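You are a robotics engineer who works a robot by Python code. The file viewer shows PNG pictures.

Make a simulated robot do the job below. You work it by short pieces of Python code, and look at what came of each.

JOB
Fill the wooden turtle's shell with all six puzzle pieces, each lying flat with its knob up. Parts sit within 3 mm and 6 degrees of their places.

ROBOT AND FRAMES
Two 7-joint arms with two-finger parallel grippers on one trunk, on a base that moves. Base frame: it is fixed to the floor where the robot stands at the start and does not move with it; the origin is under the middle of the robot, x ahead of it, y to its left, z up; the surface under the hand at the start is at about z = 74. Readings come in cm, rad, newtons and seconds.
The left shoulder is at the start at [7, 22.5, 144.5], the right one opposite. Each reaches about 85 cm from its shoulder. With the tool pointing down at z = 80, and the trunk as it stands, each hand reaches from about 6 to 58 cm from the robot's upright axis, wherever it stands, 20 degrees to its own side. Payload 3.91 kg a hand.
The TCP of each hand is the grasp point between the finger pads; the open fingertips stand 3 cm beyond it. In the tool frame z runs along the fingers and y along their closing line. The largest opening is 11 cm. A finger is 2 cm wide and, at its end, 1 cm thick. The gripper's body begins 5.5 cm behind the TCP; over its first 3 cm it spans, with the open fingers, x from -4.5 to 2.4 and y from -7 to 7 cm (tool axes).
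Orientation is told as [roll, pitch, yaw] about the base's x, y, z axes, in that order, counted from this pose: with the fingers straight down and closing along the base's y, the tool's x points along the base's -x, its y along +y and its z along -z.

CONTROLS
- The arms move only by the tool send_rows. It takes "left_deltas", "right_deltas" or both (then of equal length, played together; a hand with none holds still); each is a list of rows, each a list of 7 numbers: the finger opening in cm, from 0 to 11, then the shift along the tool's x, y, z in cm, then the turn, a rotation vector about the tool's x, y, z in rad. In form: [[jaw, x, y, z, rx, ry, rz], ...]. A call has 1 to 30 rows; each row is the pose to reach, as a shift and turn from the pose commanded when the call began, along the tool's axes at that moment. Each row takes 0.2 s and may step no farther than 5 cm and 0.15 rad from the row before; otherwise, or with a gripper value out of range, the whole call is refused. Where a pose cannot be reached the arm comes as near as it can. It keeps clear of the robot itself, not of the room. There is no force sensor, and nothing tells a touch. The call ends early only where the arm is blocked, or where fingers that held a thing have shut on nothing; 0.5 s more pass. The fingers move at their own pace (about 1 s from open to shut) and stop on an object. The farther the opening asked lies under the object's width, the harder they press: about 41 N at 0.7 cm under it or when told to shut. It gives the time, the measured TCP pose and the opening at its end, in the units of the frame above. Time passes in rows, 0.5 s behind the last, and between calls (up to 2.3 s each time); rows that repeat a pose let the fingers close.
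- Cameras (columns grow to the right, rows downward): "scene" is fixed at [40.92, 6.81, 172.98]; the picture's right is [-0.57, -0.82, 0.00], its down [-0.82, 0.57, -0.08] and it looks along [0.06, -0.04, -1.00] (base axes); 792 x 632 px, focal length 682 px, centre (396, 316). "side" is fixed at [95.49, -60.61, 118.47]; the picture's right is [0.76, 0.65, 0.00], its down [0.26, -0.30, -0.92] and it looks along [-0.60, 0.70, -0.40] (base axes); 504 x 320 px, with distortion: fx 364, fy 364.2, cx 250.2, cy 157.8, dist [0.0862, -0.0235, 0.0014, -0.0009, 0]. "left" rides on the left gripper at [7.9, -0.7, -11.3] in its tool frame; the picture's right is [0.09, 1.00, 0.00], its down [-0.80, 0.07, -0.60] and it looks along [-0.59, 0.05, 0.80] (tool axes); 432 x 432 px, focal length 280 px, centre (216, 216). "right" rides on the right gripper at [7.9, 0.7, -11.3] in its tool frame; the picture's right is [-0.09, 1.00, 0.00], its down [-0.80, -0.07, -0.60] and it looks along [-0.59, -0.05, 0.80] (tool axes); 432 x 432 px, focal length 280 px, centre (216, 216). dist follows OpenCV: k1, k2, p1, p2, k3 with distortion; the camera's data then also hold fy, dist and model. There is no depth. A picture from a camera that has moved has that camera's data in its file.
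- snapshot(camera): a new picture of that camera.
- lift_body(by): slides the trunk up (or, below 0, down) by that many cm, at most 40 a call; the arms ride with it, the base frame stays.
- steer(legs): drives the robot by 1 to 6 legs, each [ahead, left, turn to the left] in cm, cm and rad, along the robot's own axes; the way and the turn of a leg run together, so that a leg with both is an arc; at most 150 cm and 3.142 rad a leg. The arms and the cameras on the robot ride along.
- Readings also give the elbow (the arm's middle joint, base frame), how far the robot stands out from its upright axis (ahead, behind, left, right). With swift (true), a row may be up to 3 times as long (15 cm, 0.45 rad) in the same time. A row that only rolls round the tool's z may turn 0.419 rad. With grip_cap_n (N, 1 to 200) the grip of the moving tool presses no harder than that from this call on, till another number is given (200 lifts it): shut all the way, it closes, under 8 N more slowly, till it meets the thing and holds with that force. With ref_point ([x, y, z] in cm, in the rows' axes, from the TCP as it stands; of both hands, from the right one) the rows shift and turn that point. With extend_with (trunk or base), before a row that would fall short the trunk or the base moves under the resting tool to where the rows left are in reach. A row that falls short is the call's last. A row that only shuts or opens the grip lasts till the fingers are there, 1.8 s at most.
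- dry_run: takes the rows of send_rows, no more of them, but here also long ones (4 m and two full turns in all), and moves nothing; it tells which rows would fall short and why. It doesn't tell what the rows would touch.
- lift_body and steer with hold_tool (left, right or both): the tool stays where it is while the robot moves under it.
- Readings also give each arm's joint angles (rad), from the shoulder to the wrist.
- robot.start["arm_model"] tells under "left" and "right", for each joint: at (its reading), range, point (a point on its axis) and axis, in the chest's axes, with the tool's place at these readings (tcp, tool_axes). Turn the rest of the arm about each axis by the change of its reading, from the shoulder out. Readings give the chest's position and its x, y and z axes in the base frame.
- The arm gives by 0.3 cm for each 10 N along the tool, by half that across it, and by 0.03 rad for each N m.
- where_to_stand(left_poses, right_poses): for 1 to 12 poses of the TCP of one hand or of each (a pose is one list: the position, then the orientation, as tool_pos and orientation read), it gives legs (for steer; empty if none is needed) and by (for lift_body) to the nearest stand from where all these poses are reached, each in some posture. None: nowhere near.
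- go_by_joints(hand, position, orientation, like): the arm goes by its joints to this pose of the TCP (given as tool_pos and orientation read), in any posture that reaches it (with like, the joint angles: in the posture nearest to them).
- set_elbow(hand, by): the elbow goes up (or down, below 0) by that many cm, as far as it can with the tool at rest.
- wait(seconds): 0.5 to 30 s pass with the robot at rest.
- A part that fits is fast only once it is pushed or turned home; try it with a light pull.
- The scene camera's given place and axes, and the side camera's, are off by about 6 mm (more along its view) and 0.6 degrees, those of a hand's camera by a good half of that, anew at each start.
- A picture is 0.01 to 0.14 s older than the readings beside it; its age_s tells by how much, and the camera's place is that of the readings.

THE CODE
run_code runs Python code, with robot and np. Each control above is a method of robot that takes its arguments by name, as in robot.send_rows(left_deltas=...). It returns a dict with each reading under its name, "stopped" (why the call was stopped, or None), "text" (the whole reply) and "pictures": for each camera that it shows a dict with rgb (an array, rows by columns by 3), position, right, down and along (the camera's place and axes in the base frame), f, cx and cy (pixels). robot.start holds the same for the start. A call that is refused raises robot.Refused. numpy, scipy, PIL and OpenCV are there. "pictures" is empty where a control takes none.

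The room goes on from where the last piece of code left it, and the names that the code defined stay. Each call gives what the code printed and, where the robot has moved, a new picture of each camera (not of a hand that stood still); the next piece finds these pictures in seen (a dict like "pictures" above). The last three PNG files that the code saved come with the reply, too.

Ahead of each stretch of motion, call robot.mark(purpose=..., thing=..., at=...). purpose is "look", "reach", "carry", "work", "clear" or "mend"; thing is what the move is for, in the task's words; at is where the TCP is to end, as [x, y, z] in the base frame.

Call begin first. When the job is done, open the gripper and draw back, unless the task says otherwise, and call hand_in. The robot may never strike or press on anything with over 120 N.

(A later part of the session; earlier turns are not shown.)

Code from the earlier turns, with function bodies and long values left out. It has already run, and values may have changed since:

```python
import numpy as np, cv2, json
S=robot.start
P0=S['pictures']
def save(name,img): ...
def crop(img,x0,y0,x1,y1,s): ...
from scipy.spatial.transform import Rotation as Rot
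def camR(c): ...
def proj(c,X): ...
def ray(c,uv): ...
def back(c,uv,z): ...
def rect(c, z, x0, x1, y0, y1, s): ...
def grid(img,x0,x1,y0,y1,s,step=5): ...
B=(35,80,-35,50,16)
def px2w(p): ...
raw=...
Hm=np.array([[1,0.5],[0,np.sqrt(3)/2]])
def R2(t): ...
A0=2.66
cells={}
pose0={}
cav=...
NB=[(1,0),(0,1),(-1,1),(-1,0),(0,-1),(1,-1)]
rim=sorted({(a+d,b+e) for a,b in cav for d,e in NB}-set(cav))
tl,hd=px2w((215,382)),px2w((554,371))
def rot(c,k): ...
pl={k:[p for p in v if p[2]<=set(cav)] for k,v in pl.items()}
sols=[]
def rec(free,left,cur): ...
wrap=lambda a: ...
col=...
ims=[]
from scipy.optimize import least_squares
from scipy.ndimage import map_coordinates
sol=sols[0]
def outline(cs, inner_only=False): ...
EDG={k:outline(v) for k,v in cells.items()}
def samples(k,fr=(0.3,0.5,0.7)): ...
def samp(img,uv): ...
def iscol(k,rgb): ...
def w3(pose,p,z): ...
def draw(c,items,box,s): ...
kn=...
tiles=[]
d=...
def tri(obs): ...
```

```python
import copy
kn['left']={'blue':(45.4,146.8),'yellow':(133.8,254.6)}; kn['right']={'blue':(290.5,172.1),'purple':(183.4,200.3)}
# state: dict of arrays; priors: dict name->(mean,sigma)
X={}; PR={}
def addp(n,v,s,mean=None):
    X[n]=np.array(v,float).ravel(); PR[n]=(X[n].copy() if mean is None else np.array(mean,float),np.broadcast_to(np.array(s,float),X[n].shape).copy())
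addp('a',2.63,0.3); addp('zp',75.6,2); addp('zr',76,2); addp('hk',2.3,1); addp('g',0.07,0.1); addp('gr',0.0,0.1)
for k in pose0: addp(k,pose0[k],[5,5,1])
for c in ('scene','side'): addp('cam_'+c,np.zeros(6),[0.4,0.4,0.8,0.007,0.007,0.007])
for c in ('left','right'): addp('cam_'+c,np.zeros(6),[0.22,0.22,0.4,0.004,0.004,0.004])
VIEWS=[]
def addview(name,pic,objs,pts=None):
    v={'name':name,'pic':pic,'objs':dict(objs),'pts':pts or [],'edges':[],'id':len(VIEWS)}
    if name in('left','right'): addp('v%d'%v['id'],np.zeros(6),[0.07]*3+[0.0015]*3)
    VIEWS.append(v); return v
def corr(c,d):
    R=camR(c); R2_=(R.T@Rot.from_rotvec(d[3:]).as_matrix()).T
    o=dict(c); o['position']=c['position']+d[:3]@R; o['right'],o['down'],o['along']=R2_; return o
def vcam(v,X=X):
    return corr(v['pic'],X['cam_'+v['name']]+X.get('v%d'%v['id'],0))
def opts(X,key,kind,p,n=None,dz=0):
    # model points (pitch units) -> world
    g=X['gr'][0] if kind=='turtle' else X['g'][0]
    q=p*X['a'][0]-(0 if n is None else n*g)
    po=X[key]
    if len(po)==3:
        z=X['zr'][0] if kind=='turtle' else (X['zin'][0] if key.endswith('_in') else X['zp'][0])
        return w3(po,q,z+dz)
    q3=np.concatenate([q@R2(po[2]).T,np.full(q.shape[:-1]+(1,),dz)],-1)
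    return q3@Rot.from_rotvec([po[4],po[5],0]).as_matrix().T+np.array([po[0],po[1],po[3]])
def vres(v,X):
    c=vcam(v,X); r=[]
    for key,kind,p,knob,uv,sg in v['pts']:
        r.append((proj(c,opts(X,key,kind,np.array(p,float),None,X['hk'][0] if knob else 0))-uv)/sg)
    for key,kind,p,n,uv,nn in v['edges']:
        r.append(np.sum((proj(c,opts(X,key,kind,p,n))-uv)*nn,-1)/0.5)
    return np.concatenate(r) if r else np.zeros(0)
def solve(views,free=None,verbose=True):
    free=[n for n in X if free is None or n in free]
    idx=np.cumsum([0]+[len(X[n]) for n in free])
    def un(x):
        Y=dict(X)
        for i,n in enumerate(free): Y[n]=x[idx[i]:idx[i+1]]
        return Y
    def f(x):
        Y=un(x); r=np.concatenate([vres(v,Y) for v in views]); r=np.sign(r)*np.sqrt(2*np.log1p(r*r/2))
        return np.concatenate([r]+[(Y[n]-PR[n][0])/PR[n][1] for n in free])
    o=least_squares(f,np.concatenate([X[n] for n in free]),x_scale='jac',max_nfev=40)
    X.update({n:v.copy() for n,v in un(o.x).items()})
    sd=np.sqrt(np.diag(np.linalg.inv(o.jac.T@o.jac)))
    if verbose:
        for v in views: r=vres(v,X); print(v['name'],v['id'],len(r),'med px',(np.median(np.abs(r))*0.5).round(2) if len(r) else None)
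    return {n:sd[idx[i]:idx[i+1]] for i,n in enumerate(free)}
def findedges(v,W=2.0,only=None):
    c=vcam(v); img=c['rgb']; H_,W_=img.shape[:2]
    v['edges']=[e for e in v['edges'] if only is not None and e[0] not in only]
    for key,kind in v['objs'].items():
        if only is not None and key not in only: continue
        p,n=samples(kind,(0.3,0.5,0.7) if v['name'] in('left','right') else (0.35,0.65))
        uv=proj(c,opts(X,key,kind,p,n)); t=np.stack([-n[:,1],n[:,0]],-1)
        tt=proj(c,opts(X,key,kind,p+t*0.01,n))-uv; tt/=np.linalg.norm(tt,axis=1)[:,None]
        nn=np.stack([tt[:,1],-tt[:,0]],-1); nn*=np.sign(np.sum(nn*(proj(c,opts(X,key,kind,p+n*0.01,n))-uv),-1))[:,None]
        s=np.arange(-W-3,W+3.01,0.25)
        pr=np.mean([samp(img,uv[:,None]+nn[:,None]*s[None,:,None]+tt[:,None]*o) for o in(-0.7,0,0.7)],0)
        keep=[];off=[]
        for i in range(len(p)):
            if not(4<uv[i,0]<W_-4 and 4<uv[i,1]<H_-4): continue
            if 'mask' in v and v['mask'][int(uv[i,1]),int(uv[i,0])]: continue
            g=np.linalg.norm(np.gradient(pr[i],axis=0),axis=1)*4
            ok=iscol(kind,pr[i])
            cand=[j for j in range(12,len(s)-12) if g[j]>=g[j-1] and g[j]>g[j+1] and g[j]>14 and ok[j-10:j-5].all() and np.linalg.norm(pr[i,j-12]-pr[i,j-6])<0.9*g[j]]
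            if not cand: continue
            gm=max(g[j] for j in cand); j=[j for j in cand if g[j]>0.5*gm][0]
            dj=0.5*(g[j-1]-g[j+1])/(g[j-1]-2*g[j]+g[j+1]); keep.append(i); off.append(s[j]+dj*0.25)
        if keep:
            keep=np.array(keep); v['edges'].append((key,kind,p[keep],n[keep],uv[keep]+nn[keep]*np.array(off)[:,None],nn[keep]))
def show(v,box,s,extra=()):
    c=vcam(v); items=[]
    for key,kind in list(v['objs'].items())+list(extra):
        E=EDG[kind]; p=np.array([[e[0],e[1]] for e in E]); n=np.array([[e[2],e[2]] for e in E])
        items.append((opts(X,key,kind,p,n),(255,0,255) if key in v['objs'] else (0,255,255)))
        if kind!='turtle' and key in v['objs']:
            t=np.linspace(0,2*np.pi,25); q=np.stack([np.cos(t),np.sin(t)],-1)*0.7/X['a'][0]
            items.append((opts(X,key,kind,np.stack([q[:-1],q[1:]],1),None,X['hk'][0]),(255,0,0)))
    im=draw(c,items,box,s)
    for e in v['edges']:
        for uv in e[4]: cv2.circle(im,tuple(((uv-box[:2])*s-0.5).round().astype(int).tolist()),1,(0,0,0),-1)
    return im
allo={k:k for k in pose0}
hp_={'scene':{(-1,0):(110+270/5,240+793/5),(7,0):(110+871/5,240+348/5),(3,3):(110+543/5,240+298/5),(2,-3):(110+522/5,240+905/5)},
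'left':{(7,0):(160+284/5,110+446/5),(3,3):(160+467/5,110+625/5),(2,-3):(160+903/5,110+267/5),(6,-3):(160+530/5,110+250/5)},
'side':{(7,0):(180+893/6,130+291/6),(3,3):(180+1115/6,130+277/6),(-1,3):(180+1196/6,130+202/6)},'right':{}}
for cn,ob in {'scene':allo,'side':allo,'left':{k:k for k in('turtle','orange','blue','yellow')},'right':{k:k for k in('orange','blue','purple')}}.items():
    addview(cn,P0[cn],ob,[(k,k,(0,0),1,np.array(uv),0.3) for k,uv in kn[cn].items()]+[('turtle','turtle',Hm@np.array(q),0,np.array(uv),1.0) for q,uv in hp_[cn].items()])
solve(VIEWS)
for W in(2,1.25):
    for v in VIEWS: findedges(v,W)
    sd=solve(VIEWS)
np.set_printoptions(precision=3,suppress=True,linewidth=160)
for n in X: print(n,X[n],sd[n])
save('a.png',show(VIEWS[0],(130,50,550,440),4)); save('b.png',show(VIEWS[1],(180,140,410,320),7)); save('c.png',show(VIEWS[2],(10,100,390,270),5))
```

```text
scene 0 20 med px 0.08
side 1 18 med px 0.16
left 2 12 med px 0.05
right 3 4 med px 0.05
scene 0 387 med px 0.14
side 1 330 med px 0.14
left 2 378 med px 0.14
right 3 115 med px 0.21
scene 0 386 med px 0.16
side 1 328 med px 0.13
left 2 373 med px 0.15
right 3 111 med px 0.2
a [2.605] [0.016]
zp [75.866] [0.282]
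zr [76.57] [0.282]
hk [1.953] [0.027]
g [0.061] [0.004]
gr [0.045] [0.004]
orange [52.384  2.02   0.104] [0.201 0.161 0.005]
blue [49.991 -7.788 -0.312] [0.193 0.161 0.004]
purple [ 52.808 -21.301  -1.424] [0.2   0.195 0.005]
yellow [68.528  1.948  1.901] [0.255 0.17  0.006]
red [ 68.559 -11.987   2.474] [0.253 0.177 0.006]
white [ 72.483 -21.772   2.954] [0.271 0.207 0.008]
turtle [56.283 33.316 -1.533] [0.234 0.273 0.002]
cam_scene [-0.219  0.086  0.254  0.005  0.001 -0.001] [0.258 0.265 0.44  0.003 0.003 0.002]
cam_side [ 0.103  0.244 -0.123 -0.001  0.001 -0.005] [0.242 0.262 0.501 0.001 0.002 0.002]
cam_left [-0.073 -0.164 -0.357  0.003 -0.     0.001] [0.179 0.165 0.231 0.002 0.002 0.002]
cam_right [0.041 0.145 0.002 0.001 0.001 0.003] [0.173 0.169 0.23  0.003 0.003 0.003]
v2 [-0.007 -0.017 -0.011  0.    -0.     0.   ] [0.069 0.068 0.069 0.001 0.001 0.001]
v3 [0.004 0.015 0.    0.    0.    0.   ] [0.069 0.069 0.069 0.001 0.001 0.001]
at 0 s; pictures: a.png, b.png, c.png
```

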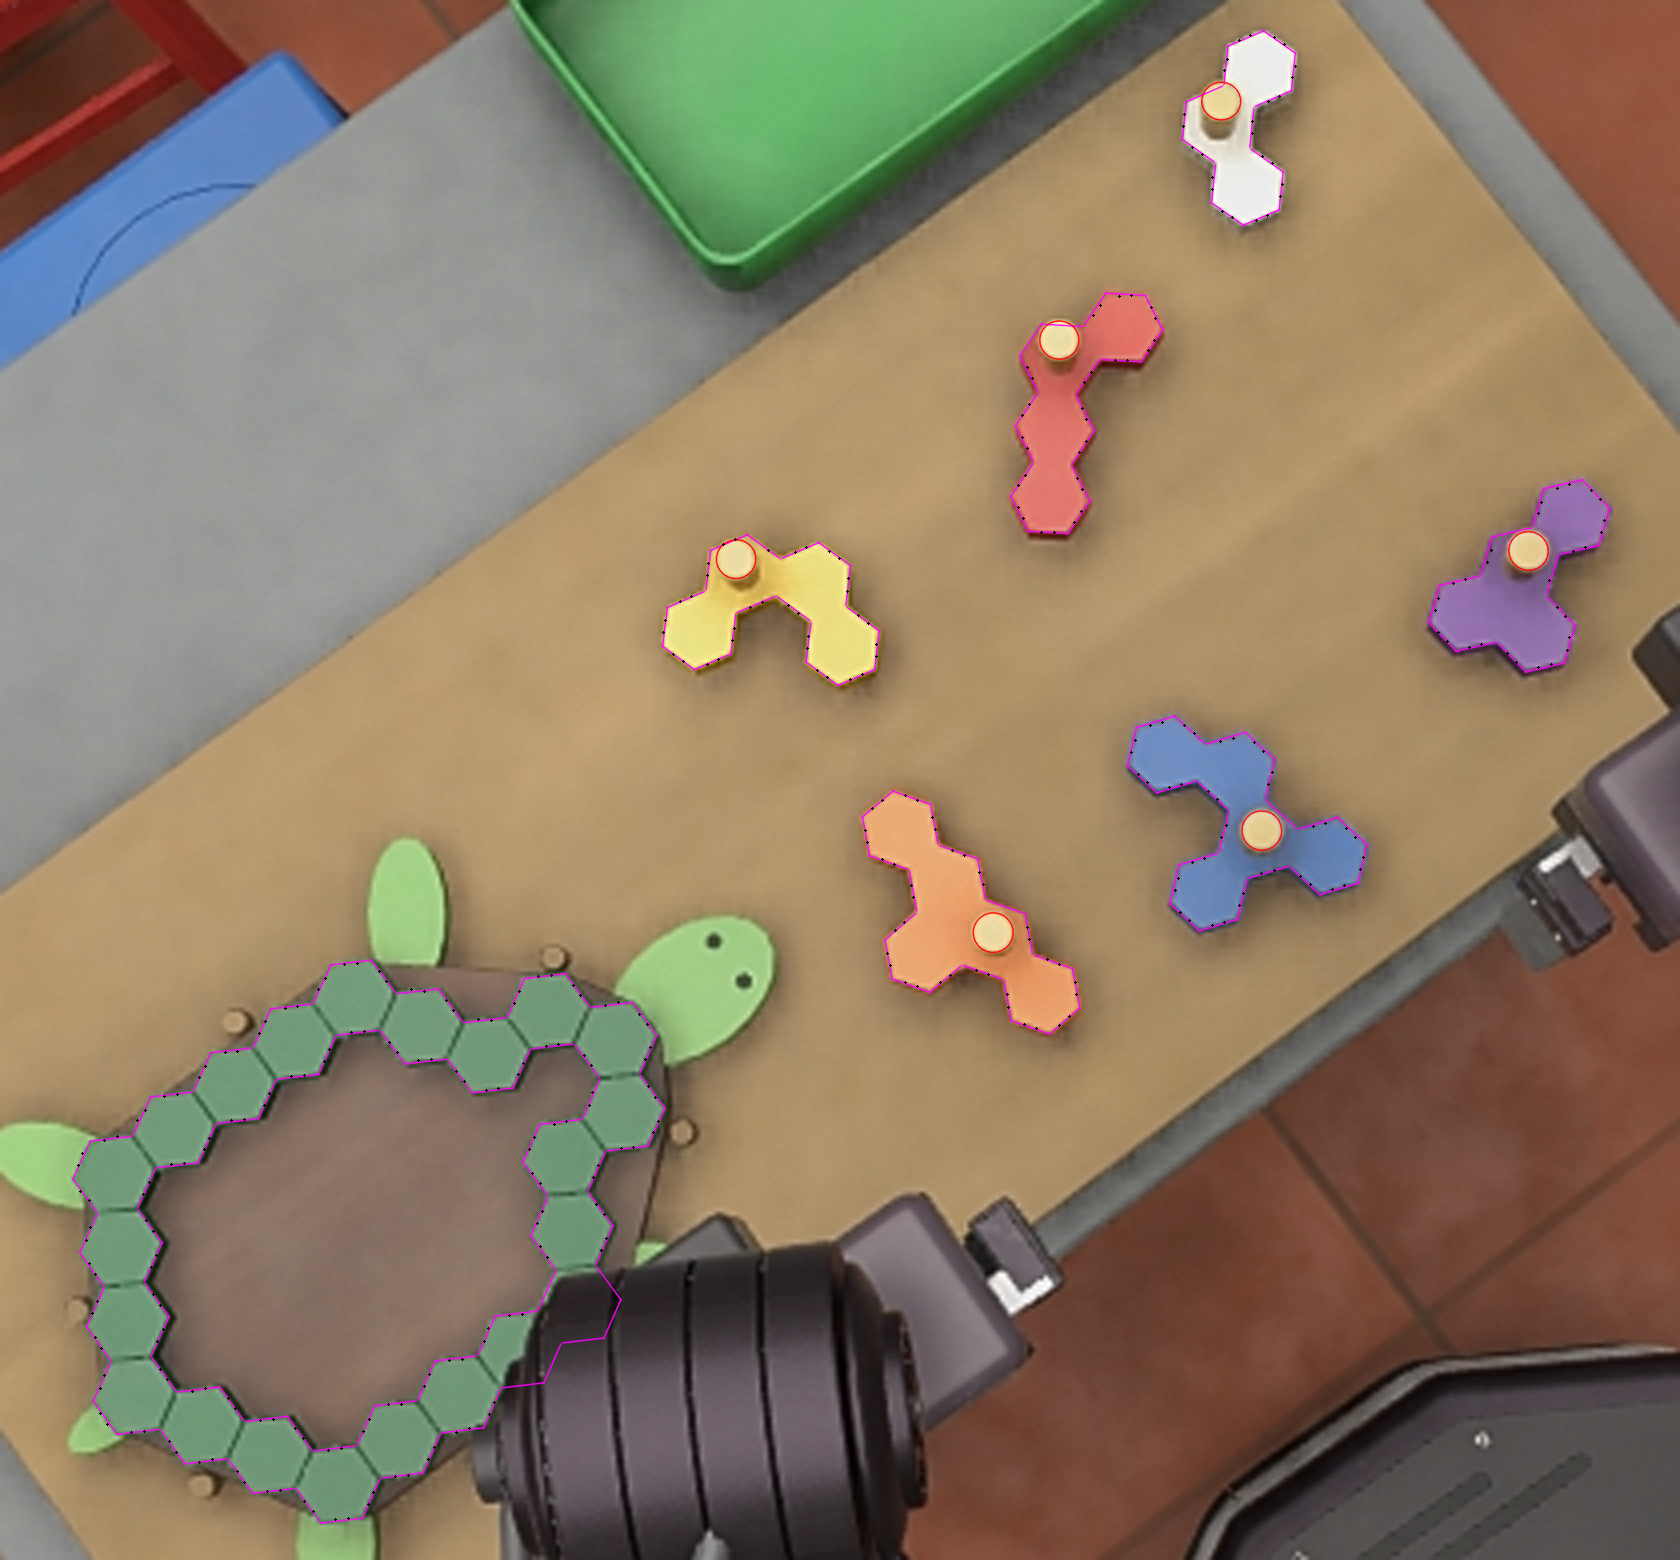

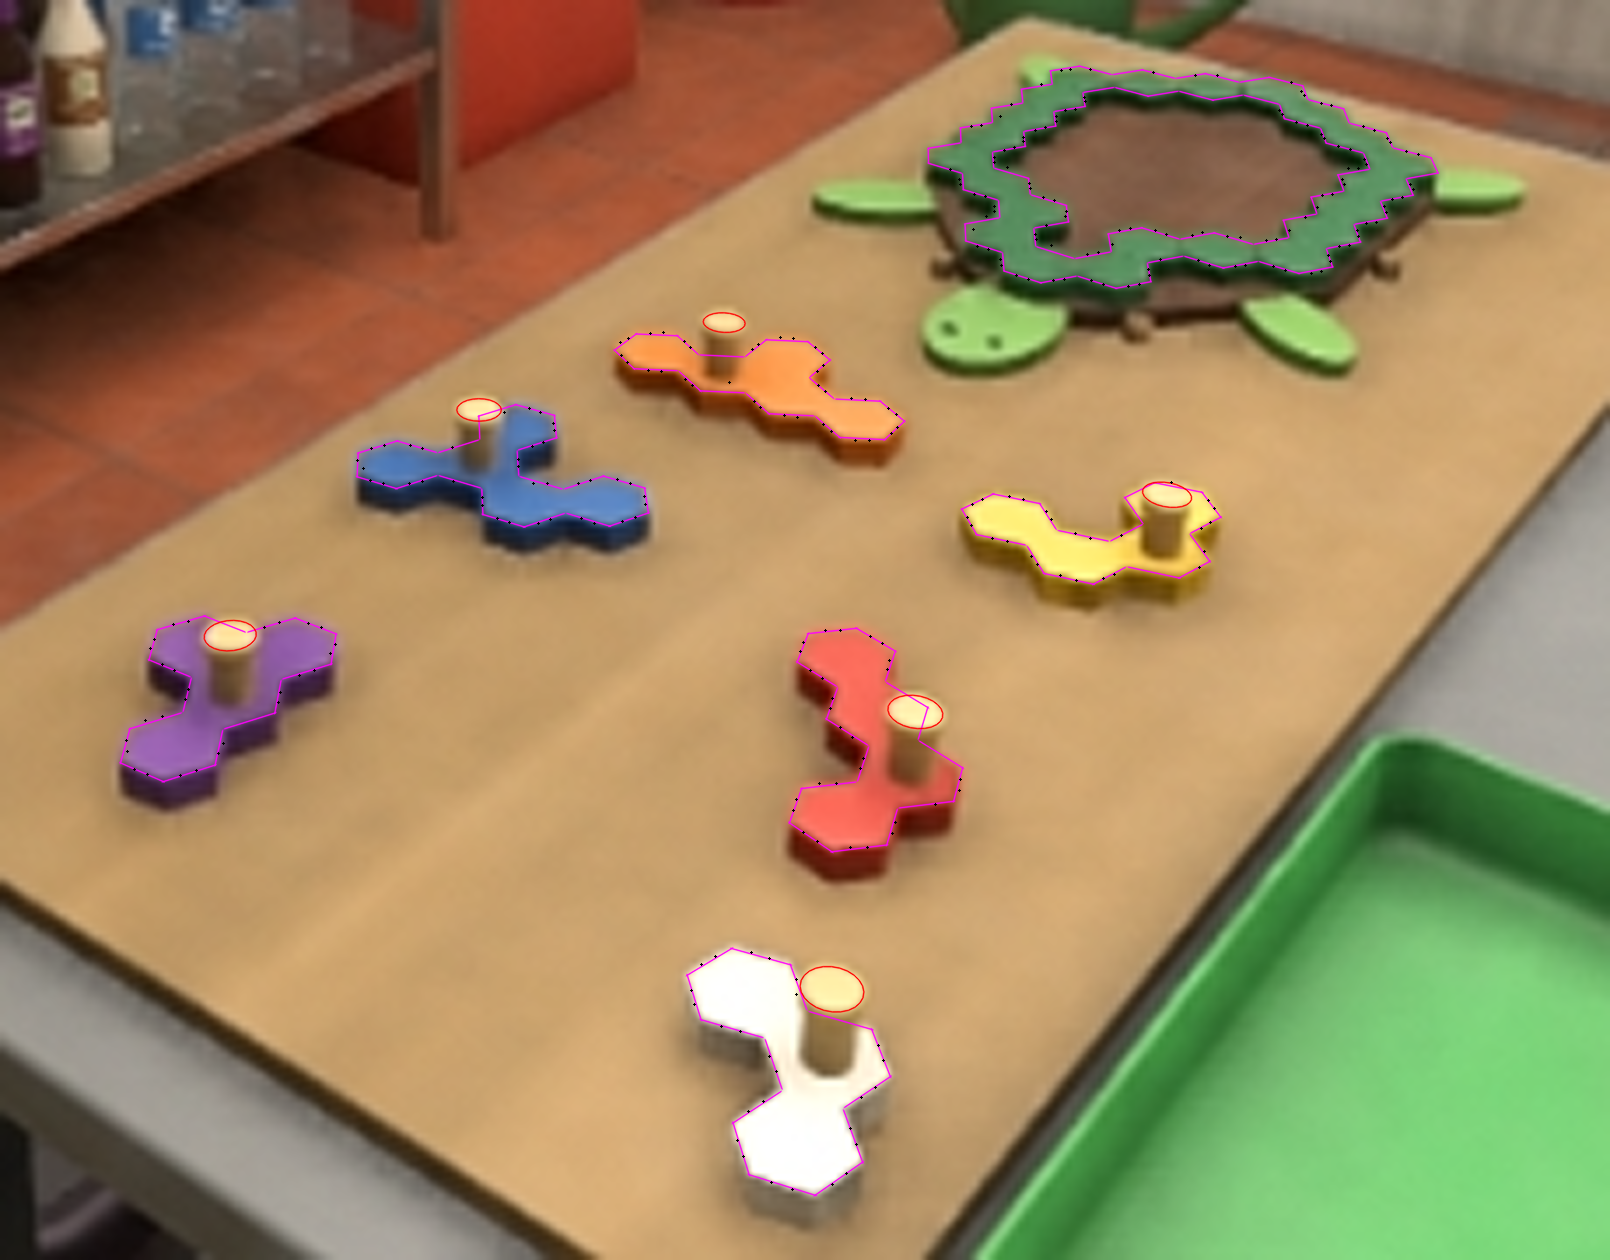

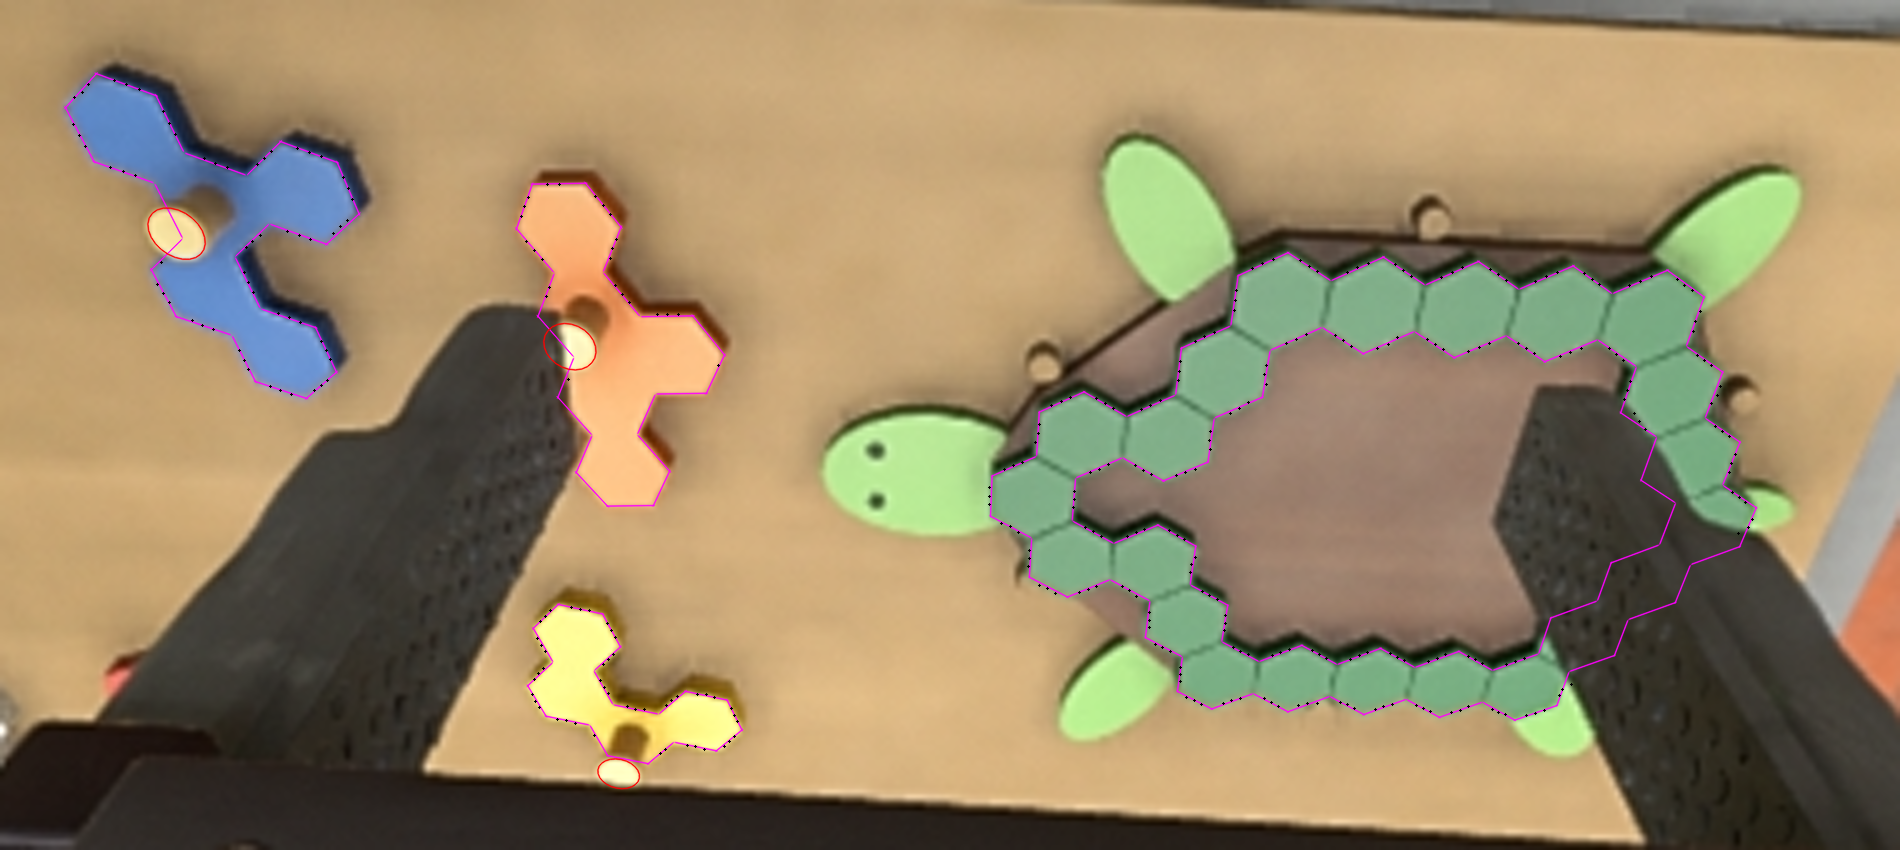

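```python
def target(k,X=X):
    T=X['turtle']; r,o,_=sol[k]; w=T[:2]+R2(T[2])@Hm@np.array(o)*X['a'][0]; return np.array([*w,wrap(T[2]+r*np.pi/3)])
yawP={'purple':105,'orange':15,'red':65,'yellow':110,'blue':5,'white':-28}
poses=[]
for k in yawP:
    t=target(k); d=wrap(t[2]-X[k][2]); yp=np.radians(yawP[k])
    print(k,X[k][:2],t[:2],np.degrees([d,yp-d,yp]).round(0))
    poses+= [[*X[k][:2],84,0,0,yp-d],[*t[:2],84,0,0,yp]]
poses=[[float(x) for x in p] for p in poses]
r=robot.where_to_stand(left_poses=poses); print(r['text'] if r else r)
AM=S['arm_model']['left']
def fk(q):
    p=np.array(AM['tcp']);R=np.array(AM['tool_axes']).T
    for i in range(6,-1,-1):
        Q=Rot.from_rotvec(np.array(AM['axis'][i])*(q[i]-AM['at'][i])).as_matrix(); o=np.array(AM['point'][i]); p=o+Q@(p-o); R=Q@R
    return p,R
R0=np.diag([-1.,1,-1])
def Rtool(o): return Rot.from_euler('xyz',o).as_matrix()@R0
rg=np.array(AM['range'])
def ik(p,R):
    q0=np.array(AM['at'])
    def f(q):
        a,b=fk(q); return np.r_[a-p,30*Rot.from_matrix(b@R.T).as_rotvec(),0.05*(q-q0)*[1,1,1,1,1,1,0.1]]
    o=least_squares(f,q0,bounds=(rg[:,0],rg[:,1])); return o.x,np.linalg.norm(o.fun[:6])
for bx,by,th,dz in[(9,-27,0,-15),(6,-25,-0.3,-15)]:
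    print(bx,by,th,dz)
    for p in poses:
        Rz=Rot.from_euler('z',th).as_matrix(); q,e=ik(Rz.T@(np.array(p[:3])-[bx,by,144.5+dz]),Rz.T@Rtool(p[3:])); print(q.round(2),round(e,2))
cs,cd=vcam(VIEWS[0]),vcam(VIEWS[1])
print('tray corner',tri([(cs,(311,116)),(cd,(381,246))]))
print('shelf foot',back(cd,(245,177),0),'base rim',back(cs,[(440,430),(412,520),(560,388),(652,480)],25))
```

```text
purple [ 52.808 -21.301] [52.07  25.335] [174. -69. 105.]
orange [52.384  2.02 ] [56.777 20.3  ] [ 86. -71.  15.]
red [ 68.559 -11.987] [56.283 33.316] [70. -5. 65.]
yellow [68.528  1.948] [54.176 29.326] [163. -53. 110.]
blue [49.991 -7.788] [58.784 26.894] [ 50. -45.   5.]
white [ 72.483 -21.772] [61.187 23.074] [-77.  49. -28.]
legs: [[15.0, -15.0, 0.0], [0.0, 0.0, -0.262]]
by: -30.0
9 -27 0 -15
[ 0.08 -0.09 -0.3   1.6  -0.41 -1.72 -0.48] 0.0
[ 0.25  0.19  0.7   1.35 -0.16 -1.67  1.27] 0.0
[-0.01 -0.04  0.26  1.73 -0.27 -1.73 -1.24] 0.0
[ 0.3   0.18  0.56  1.31 -0.19 -1.65 -0.13] 0.0
[ 0.56 -0.06 -0.09  1.   -0.24 -1.56  0.25] 0.0
[ 0.49  0.44  0.65  0.87 -0.18 -1.52  0.55] 0.0
[ 0.55  0.08  0.13  1.01 -0.23 -1.57 -0.85] 0.0
[ 0.36  0.31  0.69  1.14 -0.17 -1.61  1.34] 0.0
[-0.11 -0.06  0.01  1.83 -0.35 -1.73 -0.46] 0.0
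[ 0.45  0.33  0.58  1.01 -0.2  -1.57 -0.37] 0.0
[ 0.87 -0.21 -0.2   0.47 -0.1  -1.36  1.25] 0.0
[ 0.47  0.29  0.5   1.02 -0.21 -1.57 -0.86] 0.0
6 -25 -0.3 -15
[-0.01 -0.05 -0.03  1.73 -0.35 -1.73 -0.52] 0.0
[ 0.12  0.21  1.05  1.44 -0.07 -1.68  1.14] 0.0
[-0.09 -0.09  0.57  1.84 -0.17 -1.72 -1.35] 0.0
[ 0.17  0.2   0.91  1.41 -0.12 -1.68 -0.25] 0.0
[ 0.41  0.07  0.2   1.2  -0.24 -1.63  0.23] 0.0
[ 0.27  0.51  1.05  0.99 -0.14 -1.56  0.45] 0.0
[ 0.38  0.18  0.45  1.2  -0.22 -1.63 -0.9 ] 0.0
[ 0.19  0.35  1.07  1.24 -0.11 -1.64  1.23] 0.0
[-0.2  -0.1   0.3   1.94 -0.26 -1.72 -0.55] 0.0
[ 0.27  0.39  0.95  1.14 -0.15 -1.61 -0.47] 0.0
[ 0.67  0.02  0.01  0.83 -0.19 -1.5   1.32] 0.0
[ 0.29  0.35  0.87  1.16 -0.16 -1.61 -0.95] 0.0
tray corner [78.057 -3.765 77.042]
shelf foot [-59.925 115.558  -0.   ] base rim [[ 25.101   6.343  25.   ]
 [ 12.997  22.062  25.   ]
 [ 17.724 -20.051  25.   ]
 [ -9.271 -24.77   25.   ]]
at 0 s; pictures: scene, side
```

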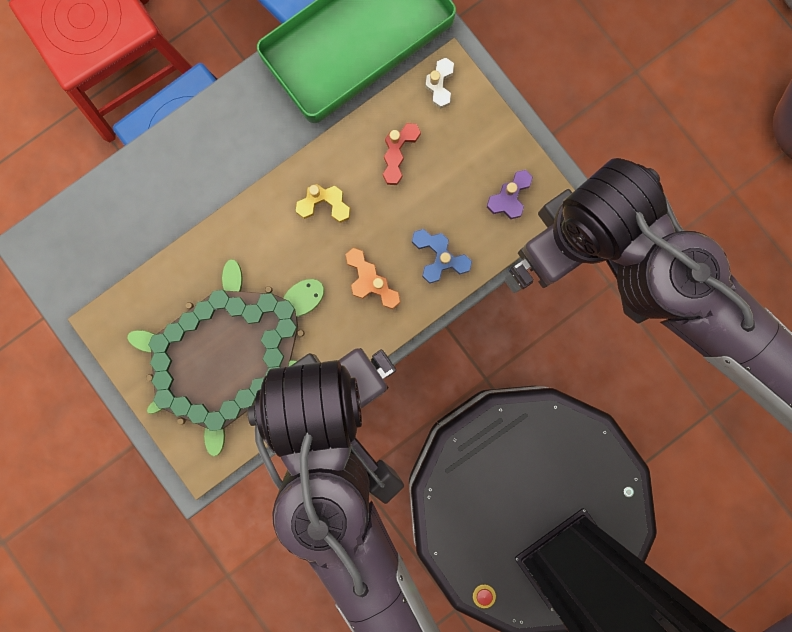

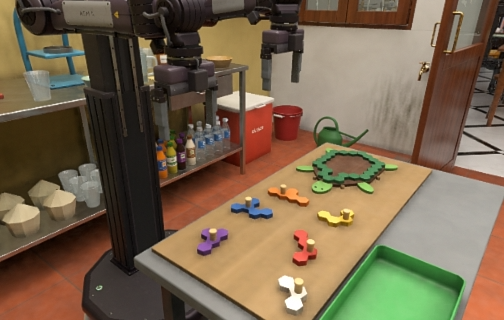

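```python
save('a.png',crop(P0['scene']['rgb'],600,0,792,260,4))
B2=(-50,110,-130,20,5)
save('b.png',np.hstack([grid(rect(P0['scene'],0,*B2),*B2,step=20),grid(rect(P0['right'],0,*B2),*B2,step=20)]))
save('c.png',crop(P0['side']['rgb'],0,0,260,320,3))
```

```text
at 0 s; pictures: a.png, b.png, c.png
```

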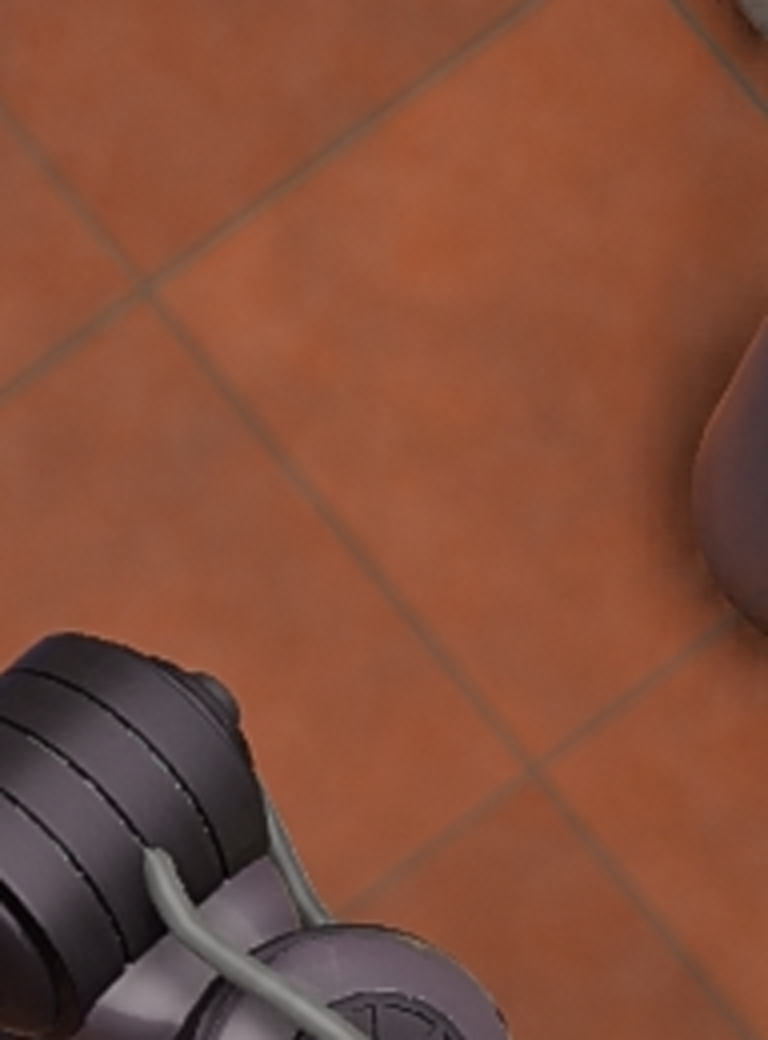

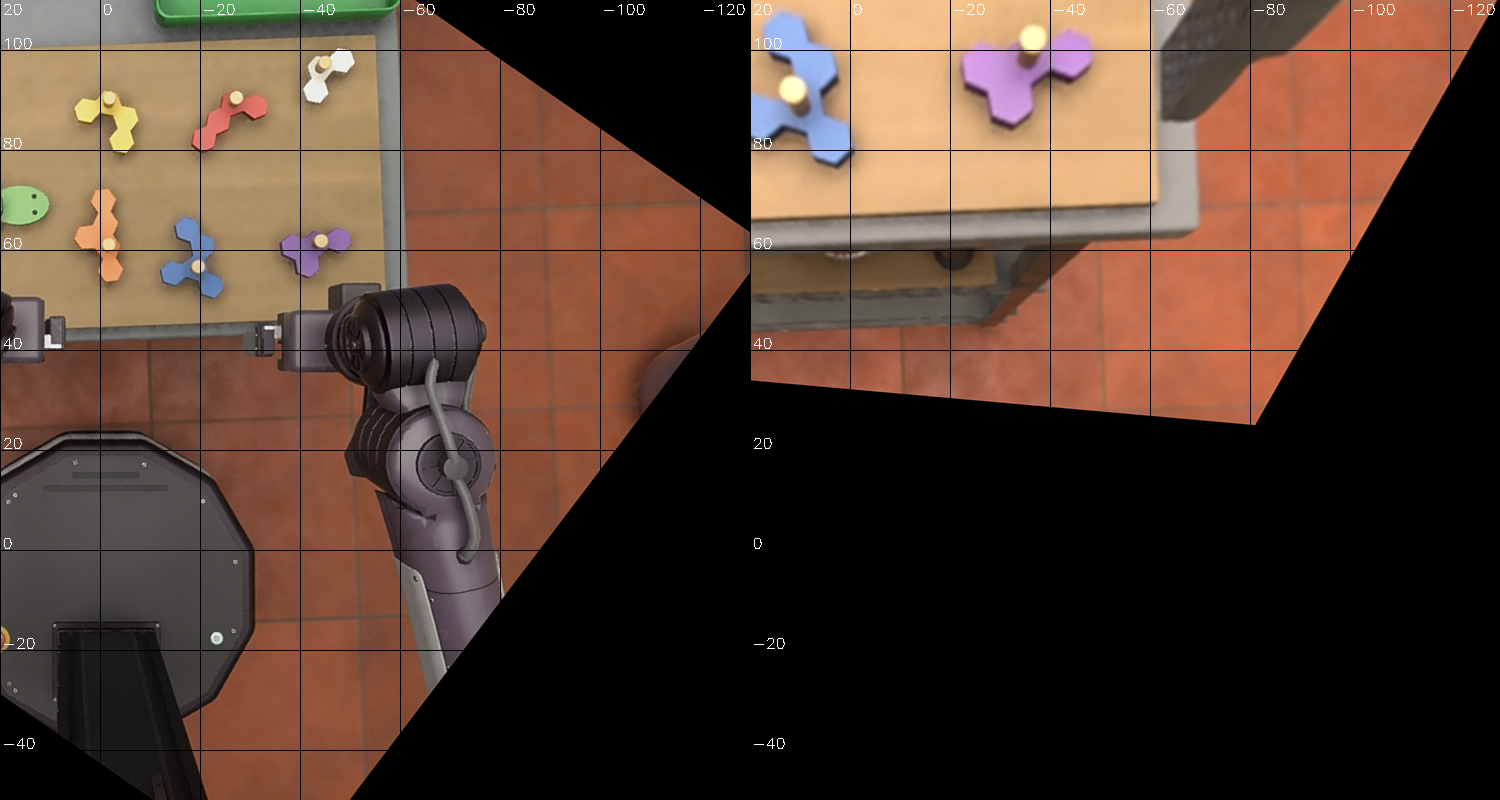

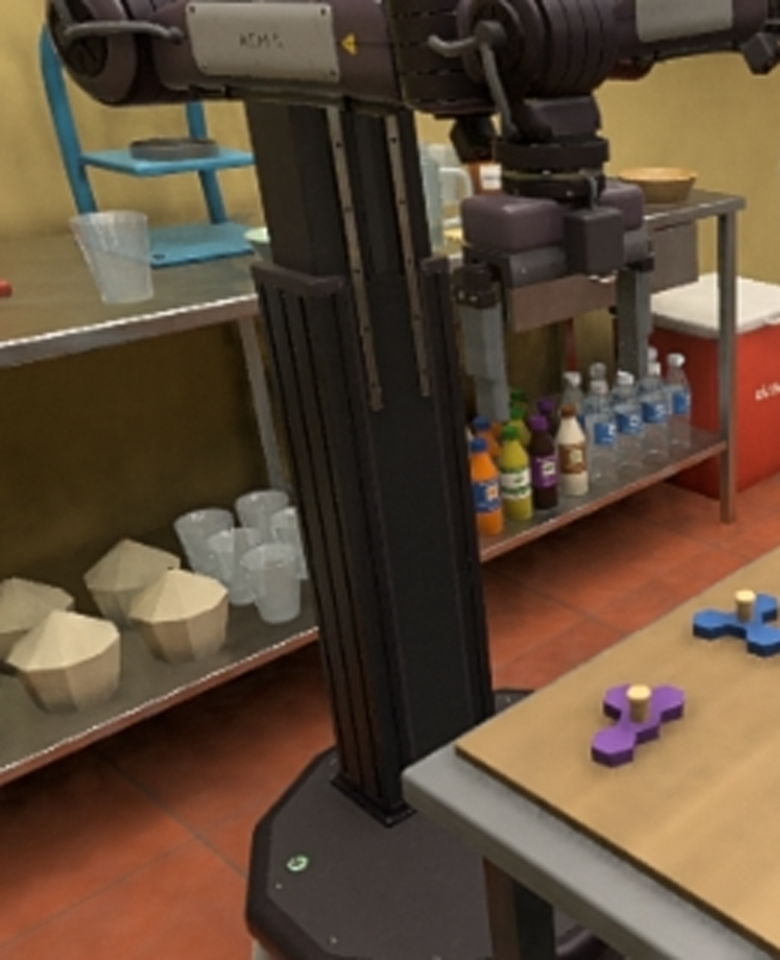

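```python
robot.mark(purpose='reach',thing='purple puzzle piece',at=[52.8,-21.3,79.3])
r=robot.steer(legs=[[10.0,-23.5,-0.3]]); print(r['text']); r_steer=r
if not r['stopped']:
    r=robot.lift_body(by=-15); print(r['text'])
LAST=r
```

```text
time_s: 2.5
left_tool_pos: [50.59, -24.43, 100.99]
left_orientation: [0.001, 0.003, -0.303]
left_finger_gap: 11.0
left_joint angles: [-0.059, -0.075, -0.117, 1.829, -0.375, -1.792, 0.48]
left_elbow: [19.65, -7.87, 114.43]
right_tool_pos: [41.11, -52.56, 96.65]
right_orientation: [0.002, 0.001, -0.303]
right_finger_gap: 11.0
right_joint angles: [-0.105, 0.033, -0.216, 1.773, 0.112, -1.663, 0.108]
right_elbow: [5.0, -48.4, 114.64]
trunk travel left (down, up): [-94.0, 0.0]
robot x, y, heading: [6.57, -24.86, -0.306]
stands out: [47.2, 26.5, 28.3, 28.7]
chest position: [6.82, -25.04, 144.44]
chest axes: [[0.9544, -0.2985, -0.003], [0.2985, 0.9544, 0.0008], [0.0026, -0.0017, 1.0]]
time_s: 4.8
left_tool_pos: [50.61, -24.23, 85.97]
left_orientation: [-0.001, 0.003, -0.303]
left_finger_gap: 11.0
left_joint angles: [-0.058, -0.077, -0.115, 1.829, -0.382, -1.794, 0.483]
left_elbow: [19.31, -7.98, 99.65]
right_tool_pos: [41.02, -52.4, 81.72]
right_orientation: [0.0, 0.001, -0.303]
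right_finger_gap: 11.0
right_joint angles: [-0.105, 0.033, -0.216, 1.773, 0.108, -1.665, 0.112]
right_elbow: [4.76, -48.65, 99.59]
trunk travel left (down, up): [-79.0, 15.0]
robot x, y, heading: [6.57, -24.85, -0.306]
stands out: [47.1, 26.5, 28.4, 28.6]
chest position: [6.65, -24.82, 129.47]
chest axes: [[0.9544, -0.2984, -0.0025], [0.2984, 0.9544, 0.0001], [0.0023, -0.0008, 1.0]]
at 5 s; pictures: scene, right, left, side
```

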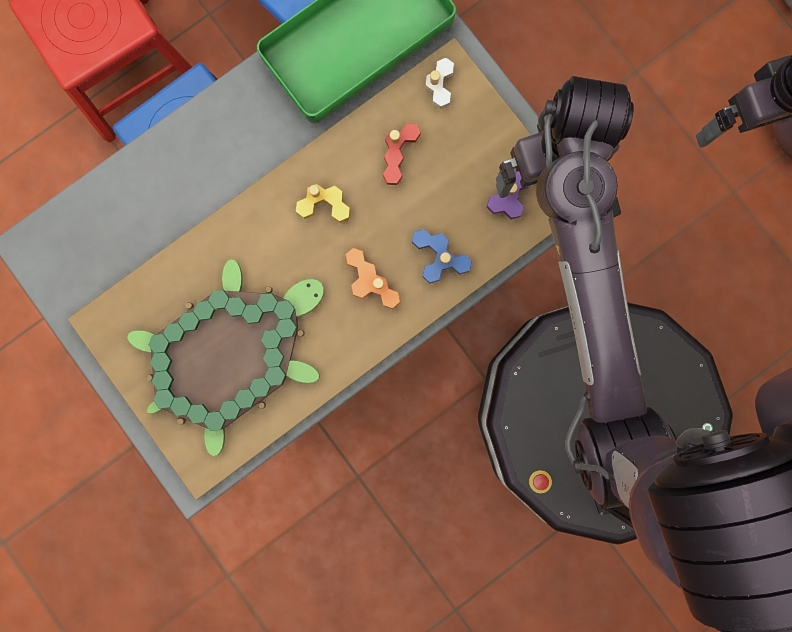

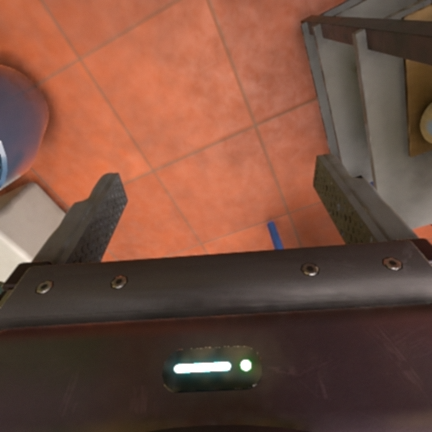

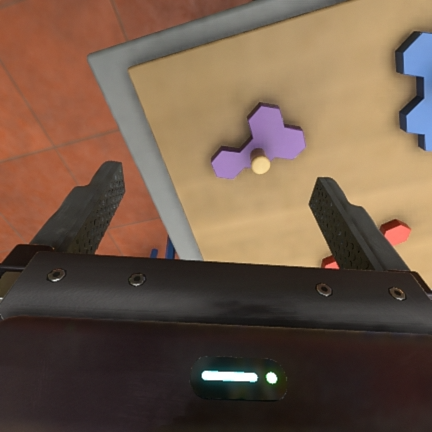

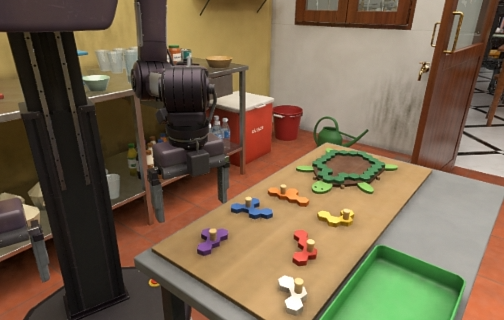

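```python
def toolpose(r): return np.array(r['left_tool_pos']),Rtool(r['left_orientation'])
def camintool(r,c):
    p,R=toolpose(r); return R.T@(c['position']-p),camR(c)@R
print(camintool(S,P0['left'])); print(camintool(LAST,seen['left']))
sn=robot.snapshot(camera='left'); print(sn['text'][:400]); print(sn['pictures']['left']['position'],seen['left']['position'])
vs=addview('scene',seen['scene'],{k:k for k in('turtle','orange','blue','yellow','red','white')})
vl=addview('left',seen['left'],{k:k for k in('purple','blue','red')})
for W in(5,2,1.25):
    findedges(vs,1.25); findedges(vl,W); sd=solve(VIEWS,verbose=W<2)
for n in X: print(n,X[n],sd[n])
im=show(vl,(60,10,432,290),4)
p,R=toolpose(LAST); c=vcam(vl)
for sy in(-1,1):
    q=np.array([[1,5.5*sy,3],[-1,5.5*sy,3],[1,6.5*sy,3],[1,5.5*sy,0],[-1,5.5*sy,0]])@R.T+p
    for uv in proj(c,q): cv2.circle(im,tuple(((uv-(60,10))*4).astype(int).tolist()),3,(0,255,0),-1)
save('a.png',im)
```

```text
(array([  7.853,  -0.611, -11.086]), array([[ 0.088,  0.996,  0.   ],
       [-0.8  ,  0.071, -0.596],
       [-0.594,  0.052,  0.803]]))
(array([  7.807,  -0.618, -11.366]), array([[ 0.087,  0.996, -0.   ],
       [-0.8  ,  0.07 , -0.596],
       [-0.594,  0.052,  0.803]]))
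taken
[ 43.01 -22.49  97.36] [ 43.01 -22.49  97.36]
scene 0 386 med px 0.15
side 1 328 med px 0.15
left 2 373 med px 0.17
right 3 111 med px 0.22
scene 4 350 med px 0.13
left 5 84 med px 0.23
a [2.595] [0.008]
zp [75.977] [0.228]
zr [76.68] [0.23]
hk [1.947] [0.024]
g [0.067] [0.003]
gr [0.05] [0.003]
orange [52.345  1.987  0.103] [0.193 0.154 0.004]
blue [49.949 -7.783 -0.314] [0.185 0.148 0.003]
purple [ 52.749 -21.266  -1.427] [0.186 0.152 0.004]
yellow [68.429  1.912  1.902] [0.221 0.165 0.005]
red [ 68.457 -11.991   2.47 ] [0.216 0.161 0.004]
white [ 72.367 -21.738   2.953] [0.222 0.17  0.006]
turtle [56.238 33.159 -1.533] [0.222 0.2   0.002]
cam_scene [-0.28   0.152  0.499  0.005  0.002 -0.   ] [0.234 0.24  0.266 0.002 0.002 0.002]
cam_side [ 0.062  0.167  0.122 -0.001  0.001 -0.005] [0.221 0.236 0.296 0.001 0.002 0.001]
cam_left [-0.12  -0.159 -0.294  0.003 -0.001  0.001] [0.145 0.155 0.219 0.002 0.002 0.002]
cam_right [ 0.088  0.17  -0.001  0.001  0.001  0.004] [0.156 0.163 0.22  0.003 0.003 0.002]
v2 [-0.009 -0.016 -0.03   0.    -0.     0.001] [0.067 0.061 0.06  0.001 0.001 0.001]
v3 [ 0.009  0.017 -0.     0.     0.     0.   ] [0.068 0.068 0.069 0.001 0.001 0.001]
v5 [-0.003  0.     0.021  0.    -0.    -0.001] [0.065 0.06  0.06  0.001 0.001 0.001]
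at 5 s; pictures: a.png
```

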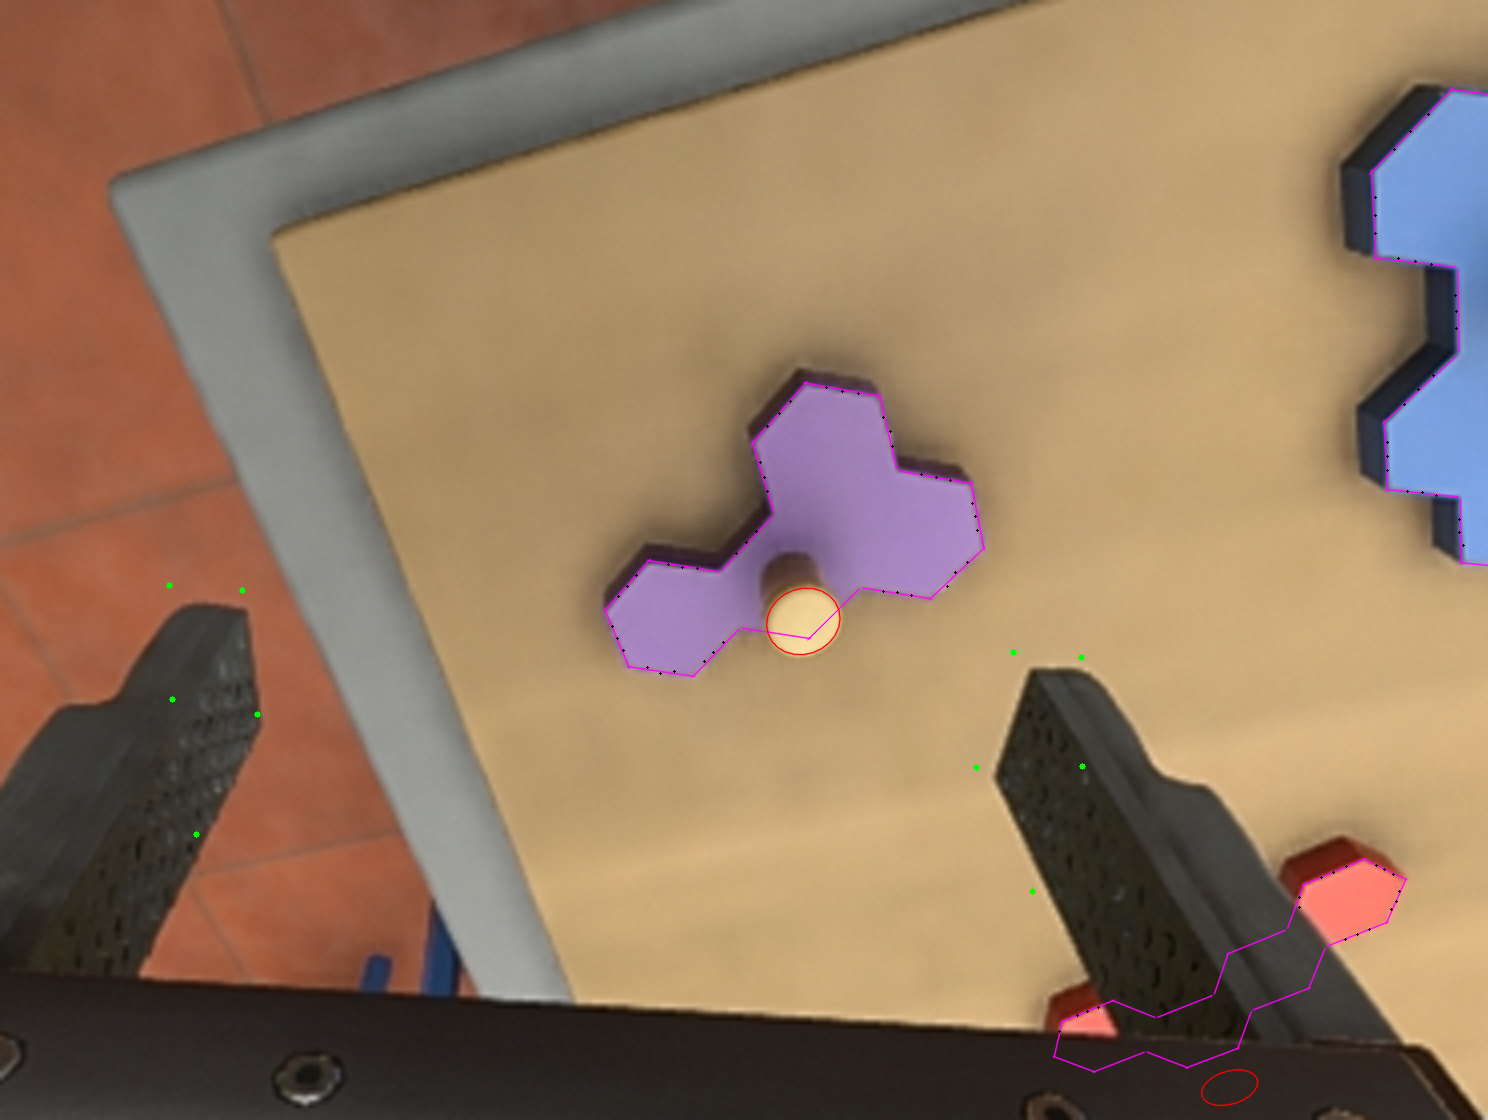

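```python
def gam(im,g=0.6): return (255*(im/255.)**g).astype(np.uint8)
def zoom(img,x0,y0,w,h,s):
    t=gam(crop(img,x0,y0,x0+w,y0+h,s)).copy()
    for x in range((x0+9)//10*10,x0+w,10):
        for y in range((y0+9)//10*10,y0+h,10): cv2.circle(t,((x-x0)*s,(y-y0)*s),2,(255,0,0),-1)
        cv2.putText(t,str(x),((x-x0)*s,12),0,0.45,(0,0,255),1)
    for y in range((y0+9)//10*10,y0+h,10): cv2.putText(t,str(y),(0,(y-y0)*s),0,0.45,(0,0,255),1)
    return t
save('a.png',np.vstack([np.hstack([zoom(i,80,150,60,70,10),zoom(i,295,165,60,70,10)]) for i in(seen['left']['rgb'],P0['left']['rgb'])]))
```

```text
at 5 s; pictures: a.png
```

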